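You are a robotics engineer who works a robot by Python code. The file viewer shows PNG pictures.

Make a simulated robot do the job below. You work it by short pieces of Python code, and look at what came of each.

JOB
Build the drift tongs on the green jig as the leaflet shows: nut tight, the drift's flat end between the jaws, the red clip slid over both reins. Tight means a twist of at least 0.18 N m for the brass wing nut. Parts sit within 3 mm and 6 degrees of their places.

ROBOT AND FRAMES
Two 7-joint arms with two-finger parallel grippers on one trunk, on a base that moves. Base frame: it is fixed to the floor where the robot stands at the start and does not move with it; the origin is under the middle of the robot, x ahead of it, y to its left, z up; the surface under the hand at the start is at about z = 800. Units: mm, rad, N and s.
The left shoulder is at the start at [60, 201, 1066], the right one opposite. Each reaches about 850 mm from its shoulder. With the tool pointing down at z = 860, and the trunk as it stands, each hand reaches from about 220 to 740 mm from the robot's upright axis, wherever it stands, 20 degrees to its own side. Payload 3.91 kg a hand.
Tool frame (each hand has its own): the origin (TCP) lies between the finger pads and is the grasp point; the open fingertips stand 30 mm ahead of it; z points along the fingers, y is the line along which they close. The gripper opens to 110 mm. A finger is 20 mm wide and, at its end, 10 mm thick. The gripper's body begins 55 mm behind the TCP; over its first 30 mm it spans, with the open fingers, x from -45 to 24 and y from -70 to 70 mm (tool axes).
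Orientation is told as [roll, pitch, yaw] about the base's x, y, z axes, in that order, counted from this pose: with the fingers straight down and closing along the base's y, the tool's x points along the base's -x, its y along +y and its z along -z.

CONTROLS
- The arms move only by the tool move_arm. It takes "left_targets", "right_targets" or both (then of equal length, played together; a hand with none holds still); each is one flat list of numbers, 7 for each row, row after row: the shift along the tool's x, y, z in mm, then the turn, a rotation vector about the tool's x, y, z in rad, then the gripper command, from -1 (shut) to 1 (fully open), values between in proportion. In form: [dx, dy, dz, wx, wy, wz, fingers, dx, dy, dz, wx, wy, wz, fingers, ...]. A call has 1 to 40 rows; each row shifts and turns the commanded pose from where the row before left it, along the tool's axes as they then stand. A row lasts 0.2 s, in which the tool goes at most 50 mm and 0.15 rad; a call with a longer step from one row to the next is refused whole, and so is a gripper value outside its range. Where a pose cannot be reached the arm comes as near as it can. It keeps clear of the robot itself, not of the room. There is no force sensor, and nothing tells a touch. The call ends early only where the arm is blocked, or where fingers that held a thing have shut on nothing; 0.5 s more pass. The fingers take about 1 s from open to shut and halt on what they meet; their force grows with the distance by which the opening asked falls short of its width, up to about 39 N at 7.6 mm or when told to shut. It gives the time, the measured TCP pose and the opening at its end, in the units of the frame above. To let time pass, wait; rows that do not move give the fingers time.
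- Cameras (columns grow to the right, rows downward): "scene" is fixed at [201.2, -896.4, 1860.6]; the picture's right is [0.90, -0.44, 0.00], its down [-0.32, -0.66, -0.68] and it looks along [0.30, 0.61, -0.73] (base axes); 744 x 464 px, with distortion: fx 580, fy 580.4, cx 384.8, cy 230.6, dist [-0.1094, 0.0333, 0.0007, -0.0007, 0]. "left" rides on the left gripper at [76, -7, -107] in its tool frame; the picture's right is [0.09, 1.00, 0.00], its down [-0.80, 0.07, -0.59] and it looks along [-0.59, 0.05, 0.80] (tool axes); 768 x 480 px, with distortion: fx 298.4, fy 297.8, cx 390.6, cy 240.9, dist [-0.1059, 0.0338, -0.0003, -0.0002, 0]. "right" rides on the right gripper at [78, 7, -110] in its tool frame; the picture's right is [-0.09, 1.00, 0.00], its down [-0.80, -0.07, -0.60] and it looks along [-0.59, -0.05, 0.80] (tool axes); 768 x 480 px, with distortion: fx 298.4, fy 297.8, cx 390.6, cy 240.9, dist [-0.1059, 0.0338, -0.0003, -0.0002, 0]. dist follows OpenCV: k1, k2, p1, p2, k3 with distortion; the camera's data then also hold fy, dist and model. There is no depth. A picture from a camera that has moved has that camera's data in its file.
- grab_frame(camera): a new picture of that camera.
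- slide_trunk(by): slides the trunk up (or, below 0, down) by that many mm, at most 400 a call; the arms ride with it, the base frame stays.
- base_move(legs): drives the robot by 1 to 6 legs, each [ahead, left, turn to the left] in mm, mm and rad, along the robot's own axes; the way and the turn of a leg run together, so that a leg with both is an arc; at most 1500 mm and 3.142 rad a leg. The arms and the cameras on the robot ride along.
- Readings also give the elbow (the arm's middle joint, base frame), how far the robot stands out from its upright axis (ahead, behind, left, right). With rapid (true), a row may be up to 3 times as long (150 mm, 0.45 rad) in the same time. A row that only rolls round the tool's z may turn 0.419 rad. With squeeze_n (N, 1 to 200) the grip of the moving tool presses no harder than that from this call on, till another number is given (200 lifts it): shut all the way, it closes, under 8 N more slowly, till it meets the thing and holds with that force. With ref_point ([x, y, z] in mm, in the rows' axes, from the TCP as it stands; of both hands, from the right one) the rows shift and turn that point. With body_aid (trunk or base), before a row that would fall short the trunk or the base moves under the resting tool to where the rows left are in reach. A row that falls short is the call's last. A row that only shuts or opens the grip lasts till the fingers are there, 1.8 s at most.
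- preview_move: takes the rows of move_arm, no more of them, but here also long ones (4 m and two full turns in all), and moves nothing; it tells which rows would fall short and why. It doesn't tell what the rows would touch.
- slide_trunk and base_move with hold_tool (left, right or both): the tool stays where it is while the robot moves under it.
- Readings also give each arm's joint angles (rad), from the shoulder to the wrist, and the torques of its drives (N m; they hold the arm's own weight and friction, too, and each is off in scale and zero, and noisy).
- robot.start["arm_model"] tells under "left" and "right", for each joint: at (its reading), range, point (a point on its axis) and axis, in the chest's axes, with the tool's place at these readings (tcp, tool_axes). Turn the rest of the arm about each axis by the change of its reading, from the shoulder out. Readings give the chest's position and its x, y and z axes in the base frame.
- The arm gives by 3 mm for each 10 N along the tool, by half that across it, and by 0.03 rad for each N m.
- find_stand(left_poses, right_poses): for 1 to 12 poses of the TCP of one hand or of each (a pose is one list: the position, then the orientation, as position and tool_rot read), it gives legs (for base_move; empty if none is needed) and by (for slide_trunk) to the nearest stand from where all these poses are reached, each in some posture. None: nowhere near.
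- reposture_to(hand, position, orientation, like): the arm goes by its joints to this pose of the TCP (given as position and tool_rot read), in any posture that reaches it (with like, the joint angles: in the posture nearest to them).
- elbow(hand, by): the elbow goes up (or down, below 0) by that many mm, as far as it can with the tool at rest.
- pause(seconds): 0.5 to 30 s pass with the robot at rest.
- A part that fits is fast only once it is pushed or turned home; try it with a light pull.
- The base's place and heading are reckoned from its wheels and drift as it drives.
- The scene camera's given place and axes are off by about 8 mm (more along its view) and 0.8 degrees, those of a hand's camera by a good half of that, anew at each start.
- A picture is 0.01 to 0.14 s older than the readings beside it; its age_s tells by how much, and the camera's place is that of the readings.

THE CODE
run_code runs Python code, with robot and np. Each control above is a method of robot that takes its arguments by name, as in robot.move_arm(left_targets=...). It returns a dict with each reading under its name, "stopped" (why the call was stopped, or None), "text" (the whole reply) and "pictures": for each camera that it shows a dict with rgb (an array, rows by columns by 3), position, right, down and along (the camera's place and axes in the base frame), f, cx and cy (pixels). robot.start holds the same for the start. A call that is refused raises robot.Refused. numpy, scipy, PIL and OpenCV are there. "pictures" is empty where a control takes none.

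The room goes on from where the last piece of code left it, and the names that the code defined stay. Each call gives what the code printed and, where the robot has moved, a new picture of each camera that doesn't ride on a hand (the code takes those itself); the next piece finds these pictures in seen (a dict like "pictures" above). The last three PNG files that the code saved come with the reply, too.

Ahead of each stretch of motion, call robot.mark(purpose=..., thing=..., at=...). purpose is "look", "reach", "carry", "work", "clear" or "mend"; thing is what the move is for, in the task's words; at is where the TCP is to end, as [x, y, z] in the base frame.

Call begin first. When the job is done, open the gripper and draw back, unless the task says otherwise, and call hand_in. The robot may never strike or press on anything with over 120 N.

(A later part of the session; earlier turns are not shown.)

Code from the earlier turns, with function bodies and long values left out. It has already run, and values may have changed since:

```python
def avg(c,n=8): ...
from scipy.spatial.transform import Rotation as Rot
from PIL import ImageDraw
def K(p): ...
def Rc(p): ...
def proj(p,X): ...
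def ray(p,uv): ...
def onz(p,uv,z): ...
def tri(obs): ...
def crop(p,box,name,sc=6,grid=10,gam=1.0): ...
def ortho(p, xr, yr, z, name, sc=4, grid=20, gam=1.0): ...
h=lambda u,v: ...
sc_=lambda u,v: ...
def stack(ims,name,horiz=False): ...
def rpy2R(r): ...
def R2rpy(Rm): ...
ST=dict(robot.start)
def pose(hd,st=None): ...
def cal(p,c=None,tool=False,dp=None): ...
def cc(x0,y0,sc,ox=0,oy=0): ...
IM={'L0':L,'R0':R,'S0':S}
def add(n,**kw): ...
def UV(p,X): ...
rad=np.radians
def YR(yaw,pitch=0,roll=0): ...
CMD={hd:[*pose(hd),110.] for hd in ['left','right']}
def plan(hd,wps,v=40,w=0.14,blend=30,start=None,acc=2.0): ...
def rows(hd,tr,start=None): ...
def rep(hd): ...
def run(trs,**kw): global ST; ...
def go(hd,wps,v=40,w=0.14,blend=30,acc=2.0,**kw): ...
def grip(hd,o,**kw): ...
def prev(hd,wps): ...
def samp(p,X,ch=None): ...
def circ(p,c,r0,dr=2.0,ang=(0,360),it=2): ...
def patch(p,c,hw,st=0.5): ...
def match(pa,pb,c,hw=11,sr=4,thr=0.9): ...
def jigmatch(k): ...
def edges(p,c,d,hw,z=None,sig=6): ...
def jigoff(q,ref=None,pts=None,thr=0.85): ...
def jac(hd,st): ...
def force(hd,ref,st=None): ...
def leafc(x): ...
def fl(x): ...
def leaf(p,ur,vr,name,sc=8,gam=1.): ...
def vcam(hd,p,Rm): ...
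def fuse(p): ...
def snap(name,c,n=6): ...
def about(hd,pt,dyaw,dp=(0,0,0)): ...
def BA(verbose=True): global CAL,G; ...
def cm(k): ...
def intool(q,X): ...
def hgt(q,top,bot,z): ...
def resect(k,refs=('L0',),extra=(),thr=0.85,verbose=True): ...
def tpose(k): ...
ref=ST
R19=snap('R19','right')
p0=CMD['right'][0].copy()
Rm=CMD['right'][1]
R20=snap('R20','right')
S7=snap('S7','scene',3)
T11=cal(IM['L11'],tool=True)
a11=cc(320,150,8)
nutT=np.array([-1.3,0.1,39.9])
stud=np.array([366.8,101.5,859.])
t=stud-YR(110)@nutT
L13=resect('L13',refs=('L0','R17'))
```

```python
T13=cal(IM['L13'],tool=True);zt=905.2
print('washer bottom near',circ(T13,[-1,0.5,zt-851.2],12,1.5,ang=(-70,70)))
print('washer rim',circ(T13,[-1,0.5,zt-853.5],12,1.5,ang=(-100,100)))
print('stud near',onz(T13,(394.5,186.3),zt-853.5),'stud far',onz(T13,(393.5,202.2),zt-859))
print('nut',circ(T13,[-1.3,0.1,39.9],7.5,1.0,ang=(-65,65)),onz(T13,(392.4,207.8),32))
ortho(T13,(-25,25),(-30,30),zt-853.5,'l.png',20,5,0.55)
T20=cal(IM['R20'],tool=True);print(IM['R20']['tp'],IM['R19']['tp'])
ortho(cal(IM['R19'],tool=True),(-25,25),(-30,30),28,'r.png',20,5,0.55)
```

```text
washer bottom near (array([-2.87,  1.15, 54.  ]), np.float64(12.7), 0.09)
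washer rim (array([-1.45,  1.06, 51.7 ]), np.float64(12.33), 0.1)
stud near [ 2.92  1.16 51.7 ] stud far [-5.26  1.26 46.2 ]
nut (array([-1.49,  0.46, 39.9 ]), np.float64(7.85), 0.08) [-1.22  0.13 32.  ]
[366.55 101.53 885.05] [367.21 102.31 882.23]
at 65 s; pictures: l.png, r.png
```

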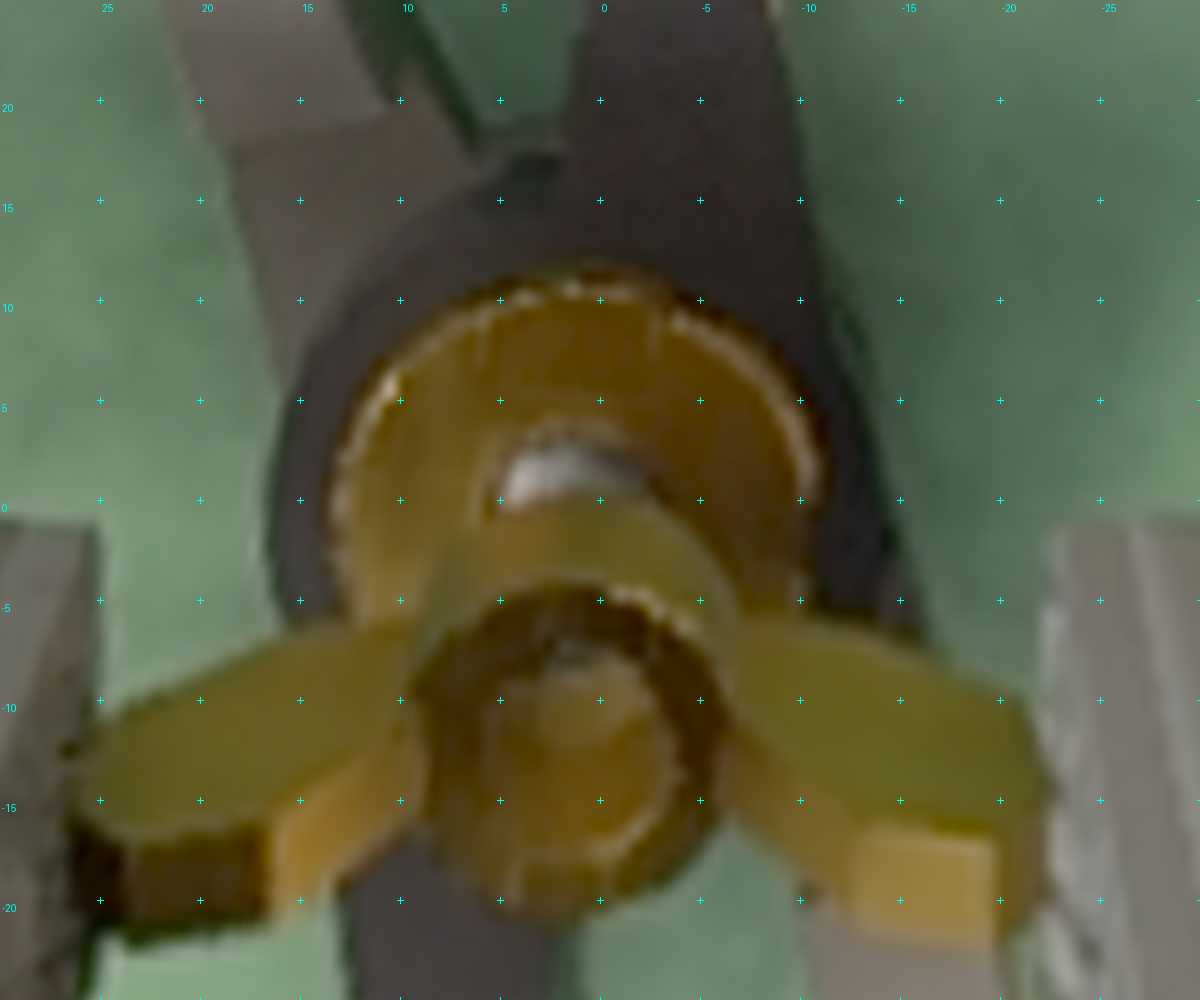

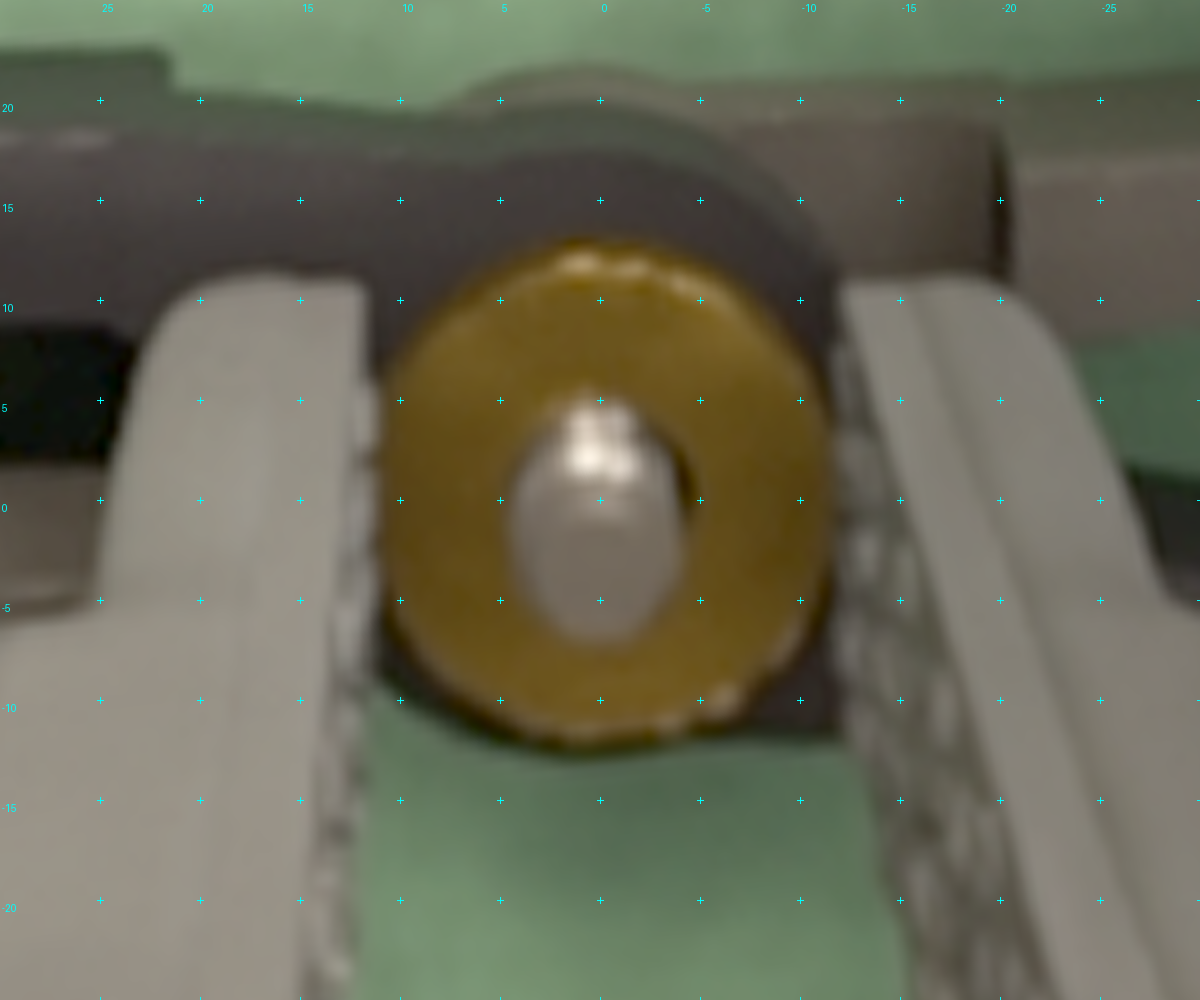

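```python
d=CMD['left'][1]@np.array([-0.1,0.7,0]);refN=ST
go('left',[(CMD['left'][0]+d+[0,0,-3],None,None),(CMD['left'][0]+d+[0,0,-9.5],None,None)],v=3.5,blend=1);force('left',refN)
def nutview(k):
    q=snap(k,'left');T=cal(IM[k],tool=True);z=q['tp'][2]-853.5
    print(k,'tp',q['tp'],'washer',circ(T,[-1,0.5,z],12,1.5,ang=(-60,60)))
    return crop(q,(335,160,450,245),None,7,10,0.55)
i1=crop(L13,(335,160,450,245),None,7,10,0.55);i2=nutview('L14');stack([i1,i2],'l.png',True)
```

```text
left t 66.2 pos [366.2 100.5 897.1] rpy [  0.    -0.29 109.78] open 40.3 | err [-0.45  0.33  3.1 ] [ 0.27  0.1  -0.22] 
   q [-0.862, 0.696, -0.648, 2.103, 0.115, 0.569, 2.128] tq [-3.83, -7.91, 1.31, -4.0, 0.2, -0.41, -0.07] chest [0.8, -1.6, 1066.0]
   F on hand ~ [-1.87  1.9   9.91] dtq [ 0.72  2.6   0.68  0.17  0.16 -0.38 -0.06]
L14 tp [366.67 100.09 896.74] washer (array([-0.55,  0.23, 43.24]), np.float64(12.71), 0.11)
at 66 s; pictures: scene, l.png
```

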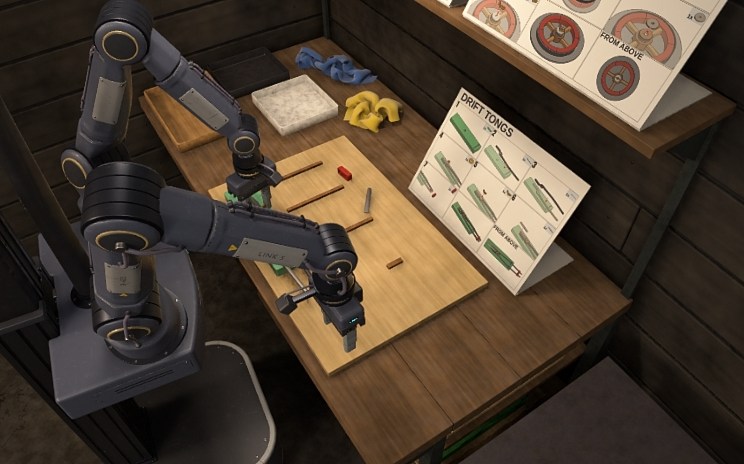

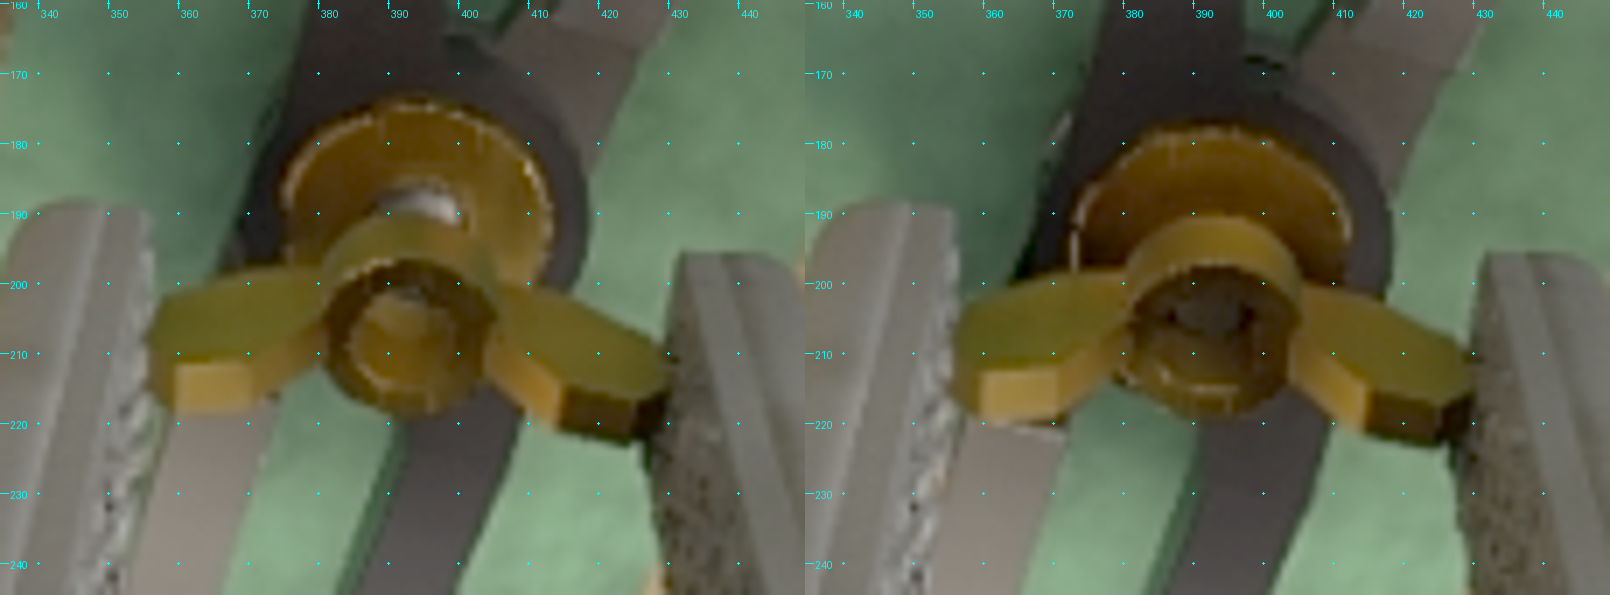

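```python
L14=snap('L14','left',24);T14=cal(IM['L14'],tool=True)
def stretch(p,box,sc,name=None,lo=1,hi=99,grid=5):
    a=p['rgbf'];x0,y0,x1,y1=box;s_=a[y0:y1,x0:x1];l_,h_=np.percentile(s_,[lo,hi]);q=dict(p);q['rgb']=(255*np.clip((a-l_)/(h_-l_),0,1)**0.6).astype(np.uint8);return crop(q,box,name,sc,grid)
def drawc(im,box,sc,p,c,r_,col):
    th=np.linspace(0,2*np.pi,40,endpoint=False);uv=proj(p,np.array(c)+r_*np.stack([np.cos(th),np.sin(th),0*th],1));d=ImageDraw.Draw(im)
    for u_,v_ in (uv-box[:2]+.5)*sc:d.ellipse([u_-1.5,v_-1.5,u_+1.5,v_+1.5],fill=col)
box=(365,168,421,224);im=stretch(L14,box,22)
drawc(im,box,22,T14,[-1.3,0.2,39.3],7.5,'red');drawc(im,box,22,T14,[-1.3,0.2,31.3],7.5,'red');drawc(im,box,22,T14,[-1.3,0.2,37.8],3,'lime');drawc(im,box,22,T14,[-1.3,0.2,43.3],12,'white')
im.save('l.png')
L14=resect('L14',refs=('L13',));print(tpose('L14')[0]-tpose('L13')[0])
```

```text
L14 9 dp [0.31 0.08 0.08] [ 0.   -0.01  0.05] rms px 0.13
[-1.5   0.5  -8.42]
at 66 s; pictures: l.png
```

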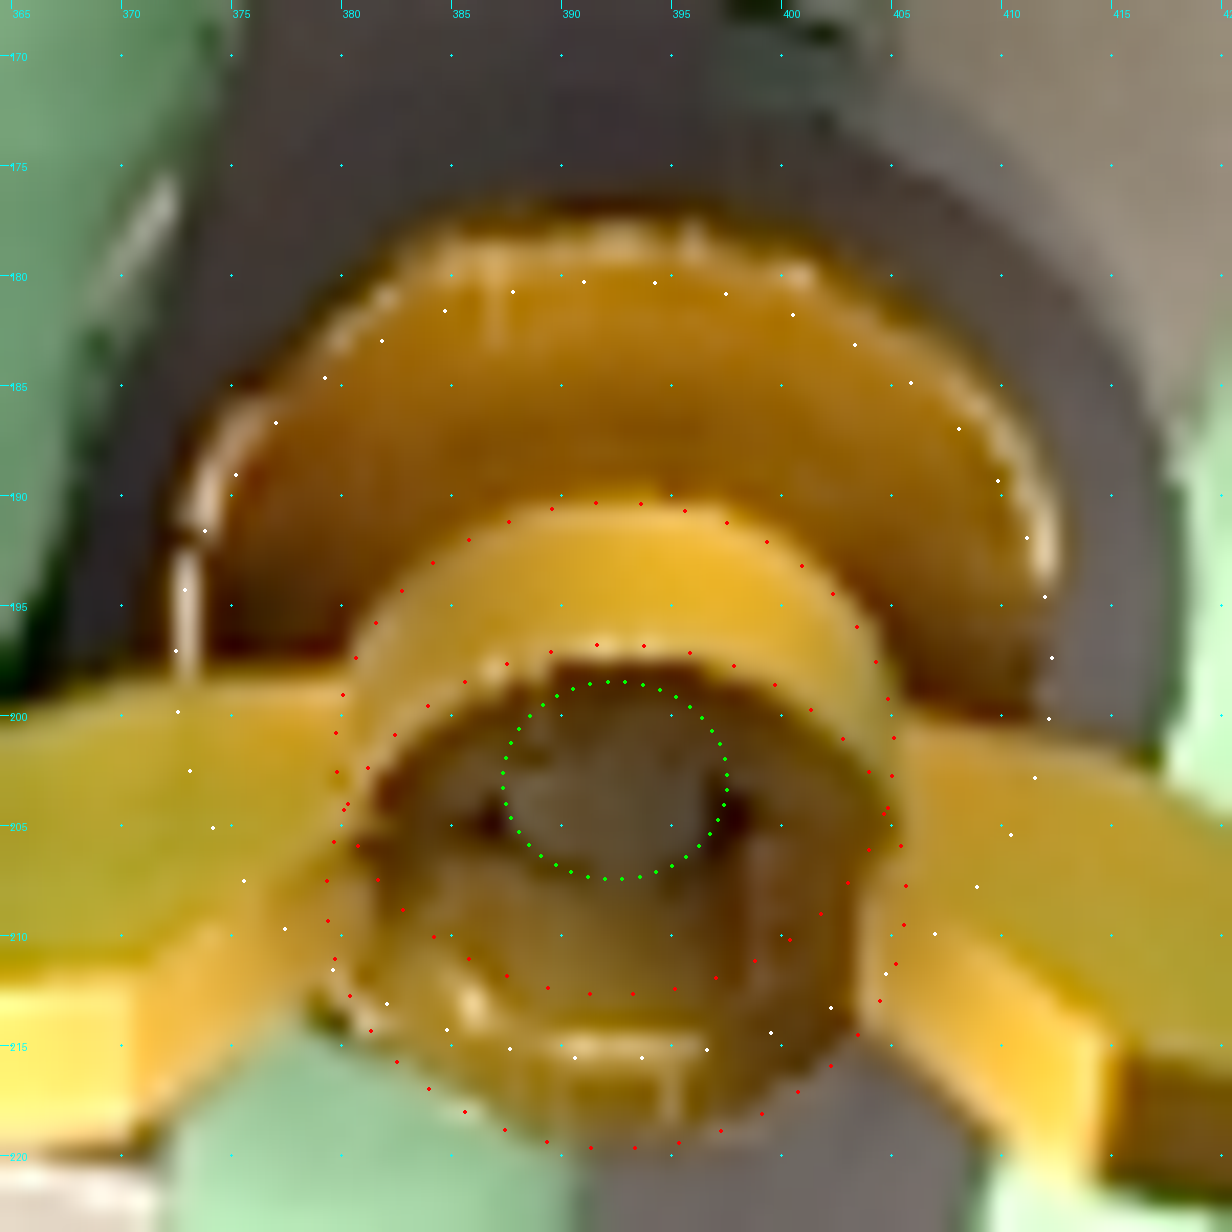

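```python
def twist(hd,deg,axis=(0,0),step=0.3,o=None,**kw):
    """deg>0: clockwise seen from above; about the tool-frame point axis"""
    global ST
    p,Rm,o0=CMD[hd];o=o0 if o is None else o;a=rad(deg);n=max(1,int(np.ceil(abs(a)/step)))
    wts=np.ones(n) if n<3 else np.r_[.5,np.ones(n-1),.5]
    rws=[]
    for w_ in wts/wts.sum():rws+=[0,0,0,0,0,float(a*w_),float(np.clip(o/55-1,-1,1))]
    ax=np.r_[axis,0.]
    if np.linalg.norm(ax)>0:kw['ref_point']=[float(x) for x in ax]
    ST=robot.move_arm(**{hd+'_targets':rws},**kw)
    R2_=Rm@Rot.from_rotvec([0,0,a]).as_matrix();CMD[hd]=[p+Rm@ax-R2_@ax,R2_,o];rep(hd)
    if ST['stopped']:print('STOPPED',ST['text'])
robot.mark(purpose='work',thing='brass wing nut',at=[366.8,101.5,894])
twist('left',90,(-1.1,0.2),0.25);force('left',refN)
i3=nutview('L15');stack([i2,i3],'l.png',True)
crop(cal(IM['L15']),(0,0,768,300),'r.png',2,50,0.7)
```

```text
left t 68.1 pos [365.2 102.3 895.8] rpy [ 0.    0.29 20.11] open 40.3 | err [0.08 1.73 1.8 ] [-0.1   0.27  0.11] 
   q [-0.548, 0.604, -0.26, 2.105, -0.333, 0.59, 0.965] tq [-4.33, -8.04, 2.64, -2.34, 0.14, -0.07, -0.12] chest [1.2, -1.5, 1065.9]
   F on hand ~ [1.58 2.59 7.61] dtq [ 0.22  2.47  2.01  1.83  0.1  -0.04 -0.11]
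L15 tp [365.05 102.1  896.21] washer (array([-0.35, -0.35, 42.71]), np.float64(11.98), 0.06)
at 68 s; pictures: scene, l.png, r.png
```

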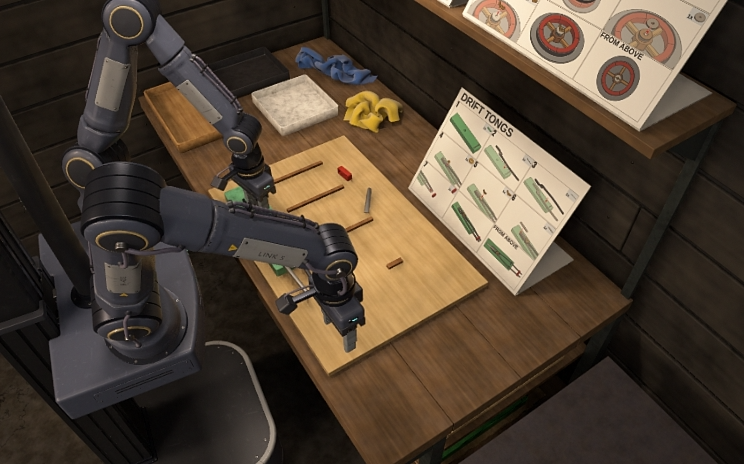

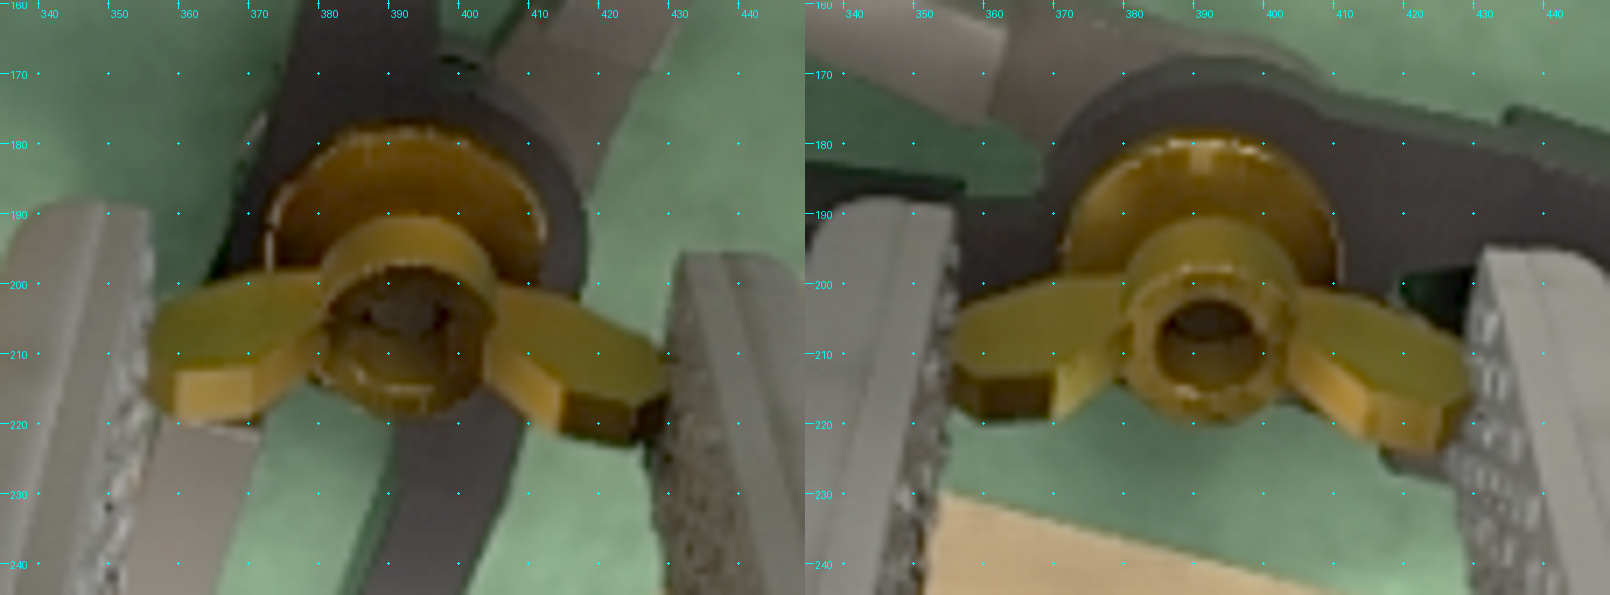

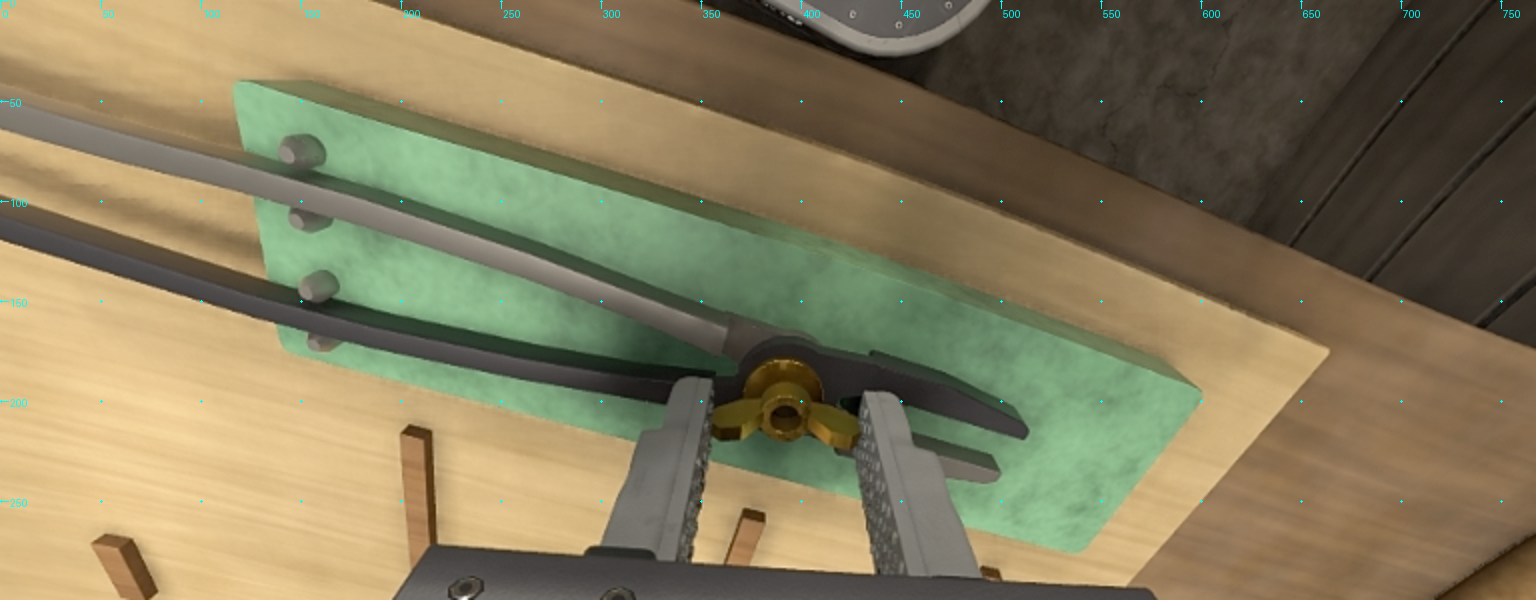

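```python
twist('left',230,(-1.1,0.2),0.36);force('left',refN)
i4=nutview('L16');stack([i3,i4],'l.png',True)
stack([stretch(IM[k],box,14) for k in ['L15','L16']],'r.png',True)
```

```text
left t 71.1 pos [366.6 101.3 894.5] rpy [ -0.11  -0.4  149.71] open 40.3 | err [-0.54  0.54  0.5 ] [ 0.3   0.29 -0.29] 
   q [0.178, 0.695, 0.628, 2.101, -0.995, 0.897, -2.491] tq [-5.05, -10.62, 4.61, -3.64, -0.17, -0.49, -0.1] chest [1.1, -1.1, 1066.2]
   F on hand ~ [ 0.16  2.75 -3.5 ] dtq [-0.5  -0.11  3.98  0.53 -0.21 -0.46 -0.09]
L16 tp [366.87 101.24 894.91] washer (array([-0.18,  0.21, 41.41]), np.float64(12.28), 0.1)
at 71 s; pictures: scene, l.png, r.png
```

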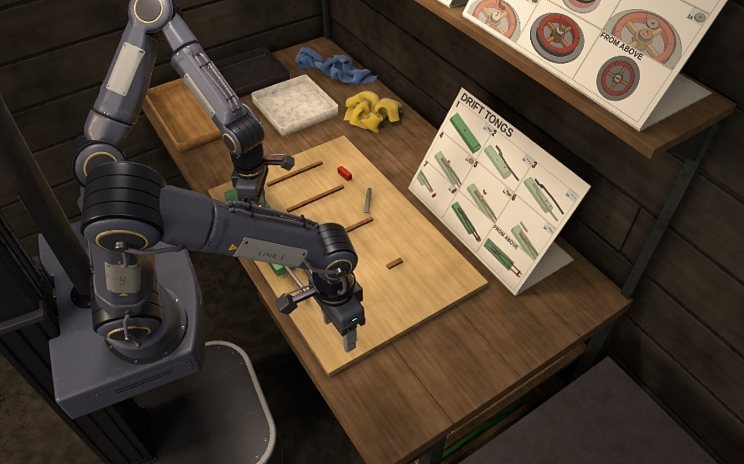

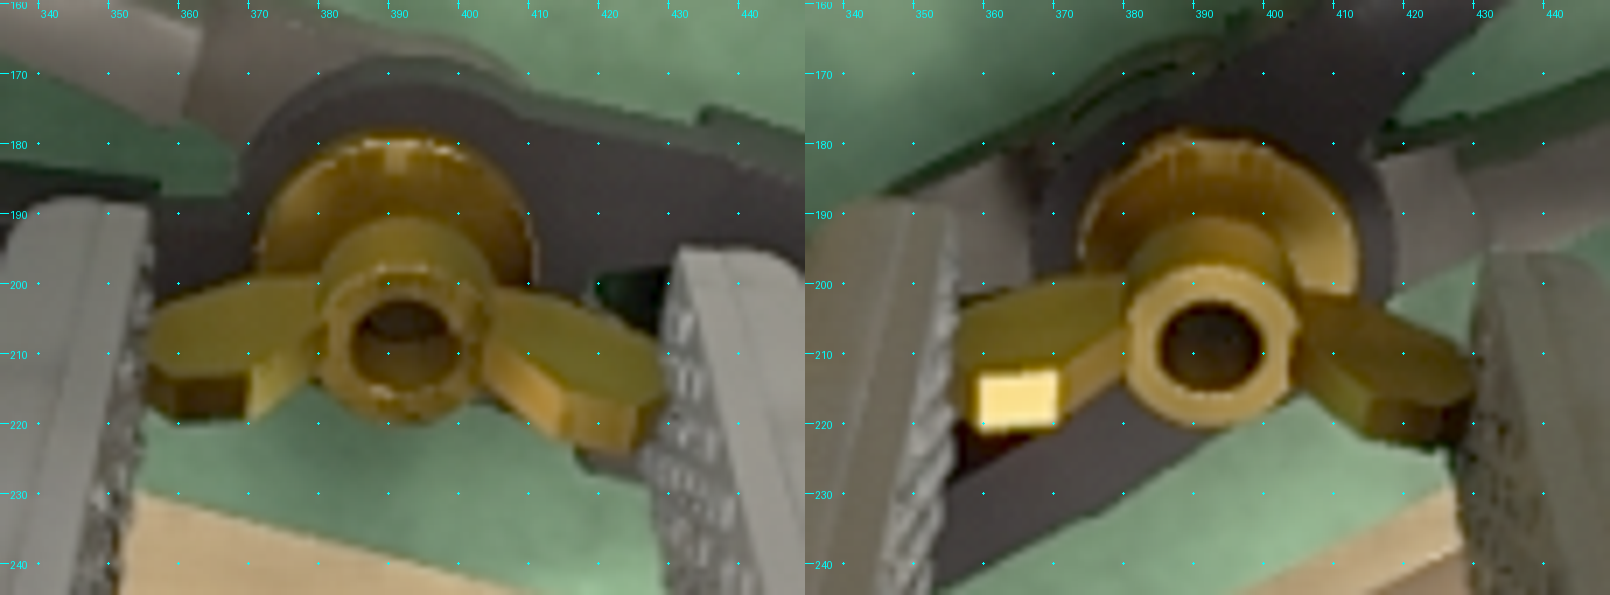

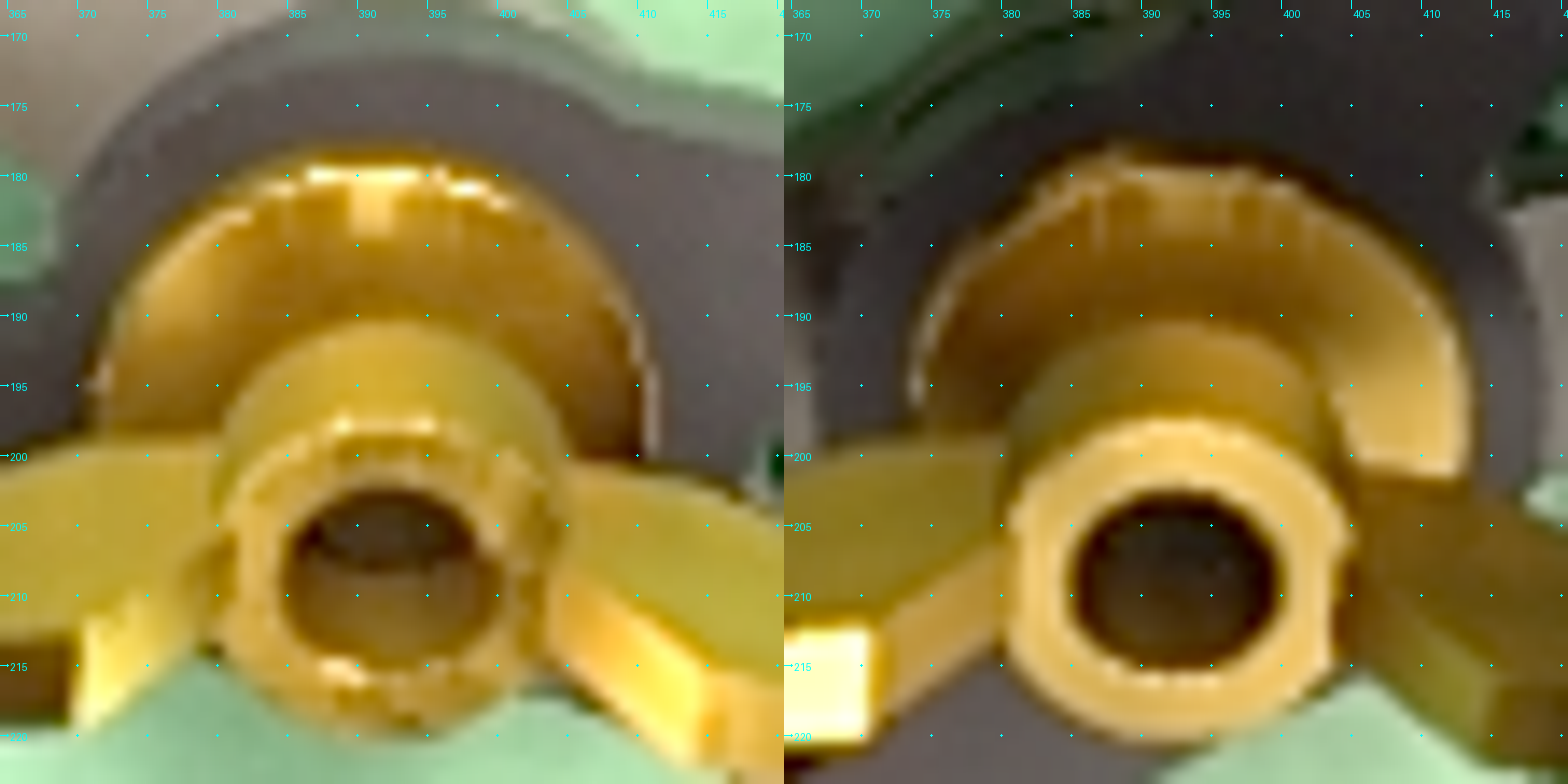

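```python
p,Rm,_=CMD['left'];ax=p+Rm@[-1.1,0.2,0];print(ax)
pc=np.array([ax[0],ax[1]+0.2,892.5])
res=prev('left',[(pc,None,None),(None,YR(-90),None),(None,YR(30),None),(None,YR(150),None)])
if 'every row' in res['text']:
    run({'left':[(p,Rm,54),(pc,Rm,54)]})
    twist('left',-360,step=0.41)
    refN=ST
    i5=nutview('L17');stack([i4,i5],'l.png',True)
```

```text
[366.08 101.13 894.  ]
every row is in reach
left t 72.2 pos [366.2 102.8 892.3] rpy [ -0.06   0.11 150.06] open 54.3 | err [ 0.12  1.47 -0.2 ] [-0.01 -0.13  0.06] 
   q [0.178, 0.695, 0.621, 2.11, -1.007, 0.881, -2.477] tq [-5.47, -12.9, 4.66, -2.61, -0.07, -0.17, 0.0] chest [1.5, -1.2, 1066.1]
left t 76.2 pos [365.9 102.6 892.2] rpy [  0.23   0.06 150.06] open 54.3 | err [-0.18  1.27 -0.3 ] [-0.23  0.06  0.06] 
   q [-0.96, 0.768, -0.791, 2.108, 0.347, 0.578, 2.618] tq [-4.85, -9.5, 0.35, -3.47, -0.08, -0.2, -0.09] chest [1.3, -1.7, 1066.0]
L17 tp [365.78 101.39 892.48] washer (array([ 1.48, -0.07, 38.98]), np.float64(11.45), 0.09)
at 76 s; pictures: scene, l.png
```

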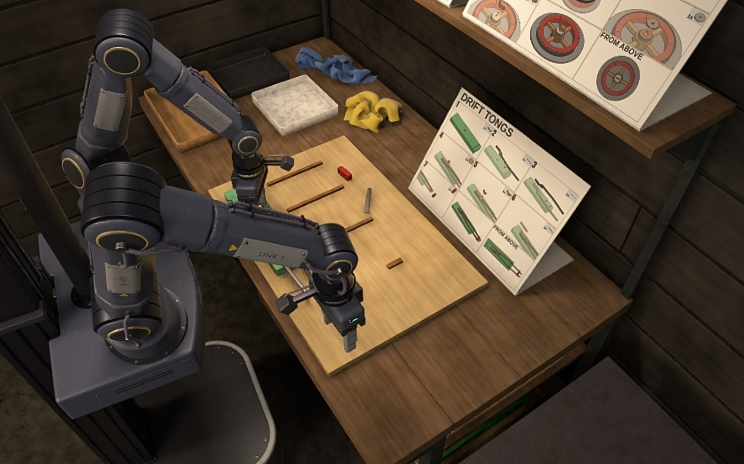

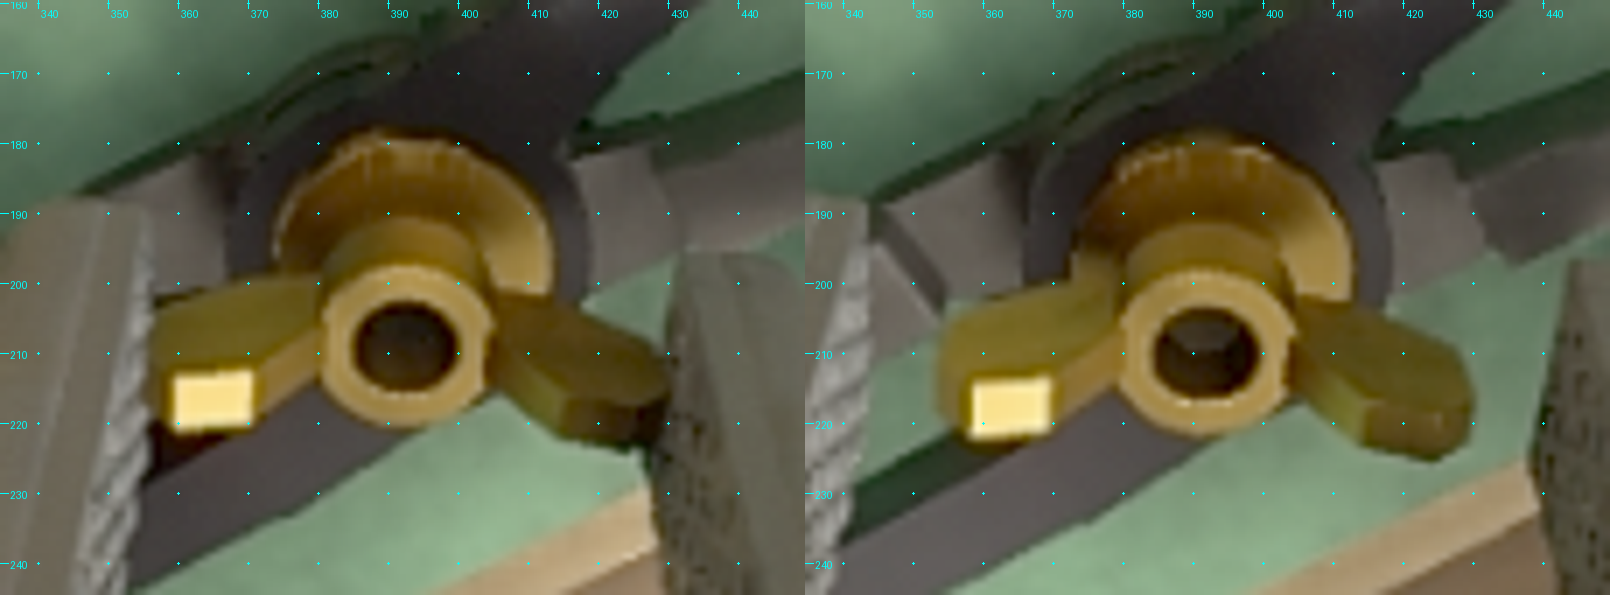

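```python
run({'left':[(CMD['left'][0],CMD['left'][1],0)]},squeeze_n=14)
twist('left',360,step=0.38);force('left',refN)
i6=nutview('L18');stack([i4,i6],'l.png',True)
stack([stretch(IM[k],box,14) for k in ['L17','L18']],'r.png',True)
for k in ['L16','L17','L18']: print(k,np.round(IM[k]['rgbf'][174:222,390:395,0].mean(1)).astype(int).tolist())
```

```text
left t 77.9 pos [366.1 102.4 892.4] rpy [  0.06  -0.17 150.23] open 40.3 | err [ 0.02  1.07 -0.1 ] [0.04 0.18 0.23] 
   q [-0.963, 0.771, -0.794, 2.107, 0.346, 0.581, 2.62] tq [-4.98, -9.41, 0.4, -3.28, 0.11, -0.08, 0.02] chest [1.3, -1.6, 1066.0]
left t 81.9 pos [366.5 102.2 893.2] rpy [ -0.29  -0.06 149.66] open 40.3 | err [0.42 0.87 0.7 ] [ 0.28 -0.09 -0.34] 
   q [0.183, 0.7, 0.63, 2.108, -1.012, 0.892, -2.48] tq [-5.05, -13.22, 5.28, -3.26, -0.21, -0.05, -0.07] chest [1.6, -1.2, 1065.8]
   F on hand ~ [  1.86  -0.27 -14.91] dtq [-0.2  -3.72  4.93  0.21 -0.13  0.15  0.02]
L18 tp [366.34 101.75 892.77] washer (array([ 0.95,  0.3 , 39.27]), np.float64(11.65), 0.17)
L16 [6, 6, 6, 7, 10, 18, 63, 68, 60, 58, 52, 43, 39, 36, 33, 34, 38, 57, 62, 61, 60, 58, 57, 72, 133, 133, 129, 128, 104, 27, 6, 7, 7, 7, 9, 11, 13, 15, 18, 20, 21, 32, 113, 112, 109, 108, 82, 35]
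L17 [7, 6, 7, 8, 13, 24, 38, 44, 45, 46, 47, 44, 40, 36, 34, 31, 31, 40, 59, 59, 59, 59, 58, 58, 83, 129, 125, 123, 122, 94, 24, 16, 17, 17, 17, 19, 10, 8, 10, 11, 13, 14, 32, 124, 123, 121, 120, 93]
L18 [7, 7, 7, 7, 7, 8, 26, 43, 58, 48, 49, 49, 46, 42, 39, 37, 35, 36, 47, 55, 55, 56, 56, 56, 58, 97, 125, 114, 113, 112, 45, 19, 16, 14, 12, 12, 12, 14, 11, 13, 16, 17, 18, 49, 159, 118, 115, 108]
at 82 s; pictures: scene, l.png, r.png
```

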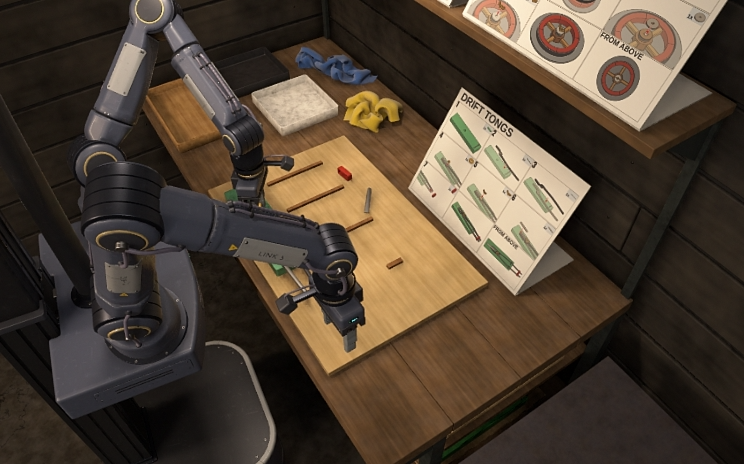

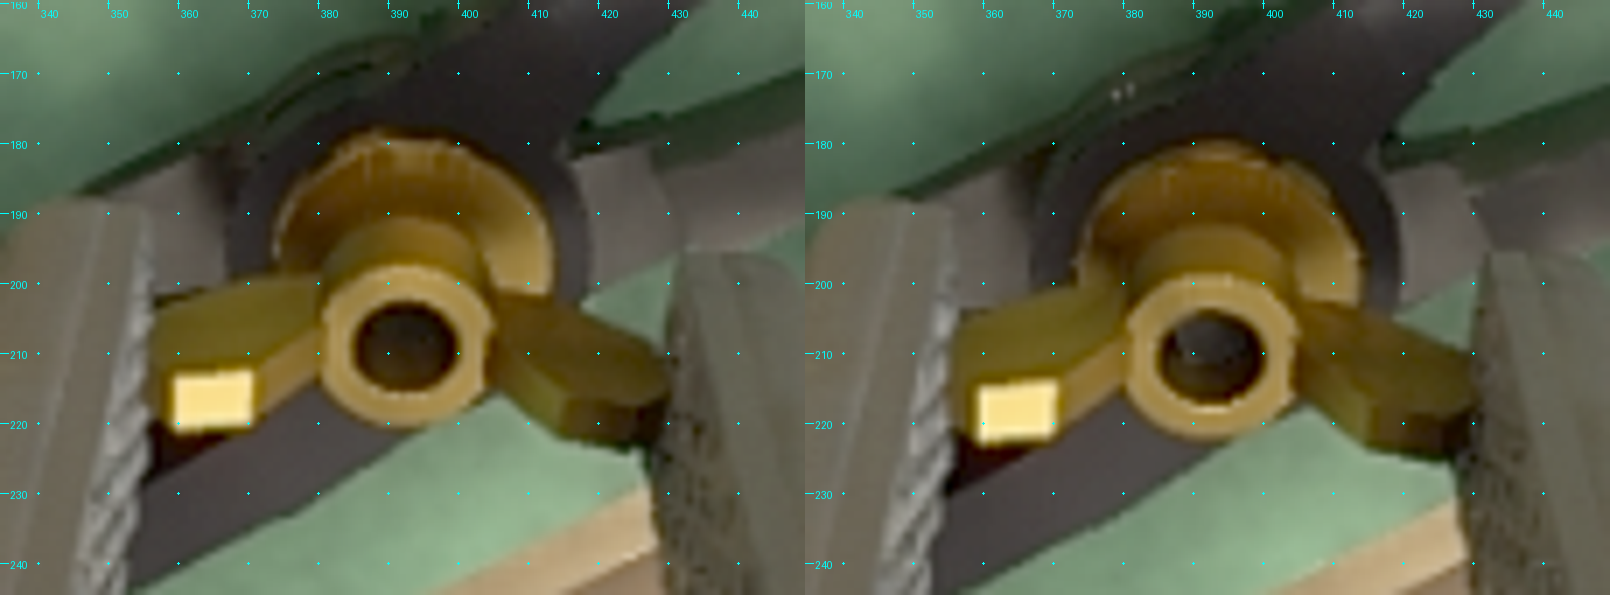

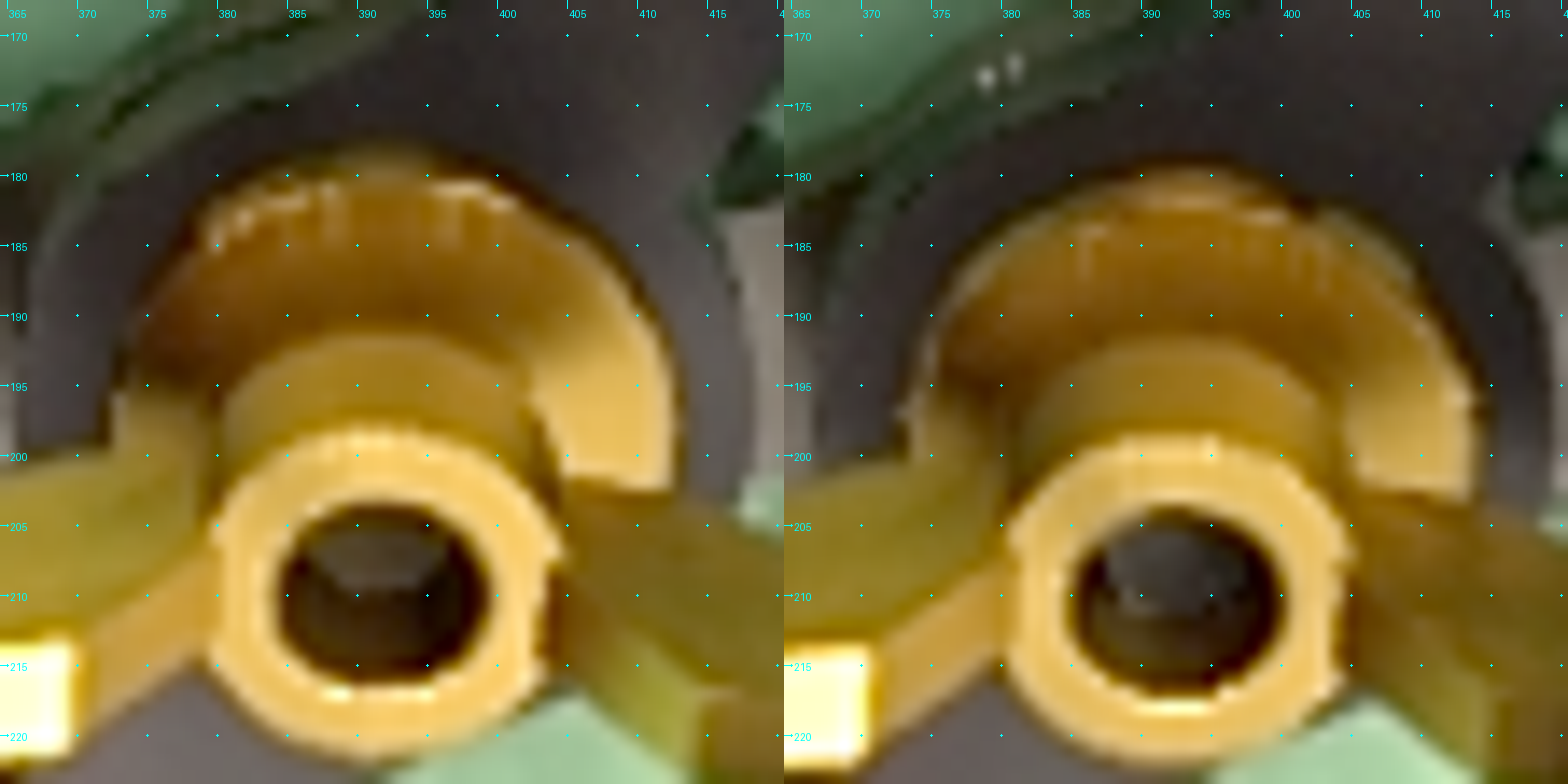

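```python
p,Rm,_=CMD['left']
run({'left':[(p,Rm,54),(p+[0,0,-1.6],Rm,54)]})
twist('left',-360,step=0.41)
refN=ST;i7=nutview('L19')
run({'left':[(CMD['left'][0],CMD['left'][1],0)]},squeeze_n=14)
twist('left',360,step=0.38)
i8=nutview('L20');stack([i7,i8],'l.png',True)
stack([stretch(IM[k],box,14) for k in ['L19','L20']],'r.png',True)
for k in ['L17','L19','L18','L20']: print(k,np.round(IM[k]['rgbf'][174:222,390:395,0].mean(1)).astype(int).tolist())
```

```text
left t 83.0 pos [366.9 102.1 892.9] rpy [ -0.11  -0.23 150.29] open 53.8 | err [0.82 0.77 2.  ] [0.21 0.14 0.29] 
   q [0.182, 0.702, 0.627, 2.107, -1.011, 0.892, -2.473] tq [-6.13, -12.12, 4.32, -3.3, -0.09, -0.06, -0.01] chest [1.5, -1.2, 1065.8]
left t 86.9 pos [366.5 101.6 890.8] rpy [  0.    -0.06 150.17] open 53.8 | err [ 0.42  0.27 -0.1 ] [0.03 0.05 0.17] 
   q [-0.96, 0.777, -0.792, 2.107, 0.356, 0.576, 2.613] tq [-4.12, -9.81, -0.02, -3.44, 0.07, -0.17, -0.05] chest [1.3, -1.7, 1066.3]
L19 tp [366.97 101.51 891.29] washer (array([-0.05, -1.12, 37.79]), np.float64(12.01), 0.11)
left t 88.6 pos [366.3 101.5 890.8] rpy [  0.    -0.11 150.34] open 40.5 | err [ 0.22  0.17 -0.1 ] [0.06 0.1  0.34] 
   q [-0.963, 0.778, -0.794, 2.107, 0.356, 0.576, 2.615] tq [-5.07, -9.47, 0.03, -3.21, 0.09, -0.09, 0.01] chest [1.3, -1.6, 1066.3]
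left t 92.6 pos [365.7 102.8 890.3] rpy [ -0.06  -0.17 149.83] open 40.5 | err [-0.38  1.47 -0.6 ] [ 0.14  0.12 -0.17] 
   q [0.197, 0.712, 0.642, 2.108, -1.03, 0.895, -2.466] tq [-5.44, -12.84, 5.06, -3.4, -0.05, 0.11, -0.05] chest [1.6, -1.2, 1066.3]
L20 tp [365.7  102.77 890.36] washer (array([-2.01,  0.11, 36.86]), np.float64(13.4), 0.15)
L17 [7, 6, 7, 8, 13, 24, 38, 44, 45, 46, 47, 44, 40, 36, 34, 31, 31, 40, 59, 59, 59, 59, 58, 58, 83, 129, 125, 123, 122, 94, 24, 16, 17, 17, 17, 19, 10, 8, 10, 11, 13, 14, 32, 124, 123, 121, 120, 93]
L19 [6, 6, 6, 6, 6, 6, 6, 17, 25, 37, 45, 45, 44, 42, 39, 35, 32, 29, 35, 51, 56, 56, 56, 56, 55, 64, 106, 109, 102, 100, 85, 36, 25, 23, 22, 21, 21, 18, 13, 6, 7, 8, 9, 22, 93, 145, 124, 121]
L18 [7, 7, 7, 7, 7, 8, 26, 43, 58, 48, 49, 49, 46, 42, 39, 37, 35, 36, 47, 55, 55, 56, 56, 56, 58, 97, 125, 114, 113, 112, 45, 19, 16, 14, 12, 12, 12, 14, 11, 13, 16, 17, 18, 49, 159, 118, 115, 108]
L20 [5, 5, 5, 5, 5, 5, 5, 5, 6, 8, 26, 53, 48, 46, 44, 38, 36, 33, 32, 35, 48, 53, 55, 58, 60, 62, 69, 111, 104, 100, 98, 87, 69, 67, 62, 59, 52, 44, 40, 36, 19, 6, 8, 8, 17, 78, 146, 129]
at 93 s; pictures: scene, l.png, r.png
```

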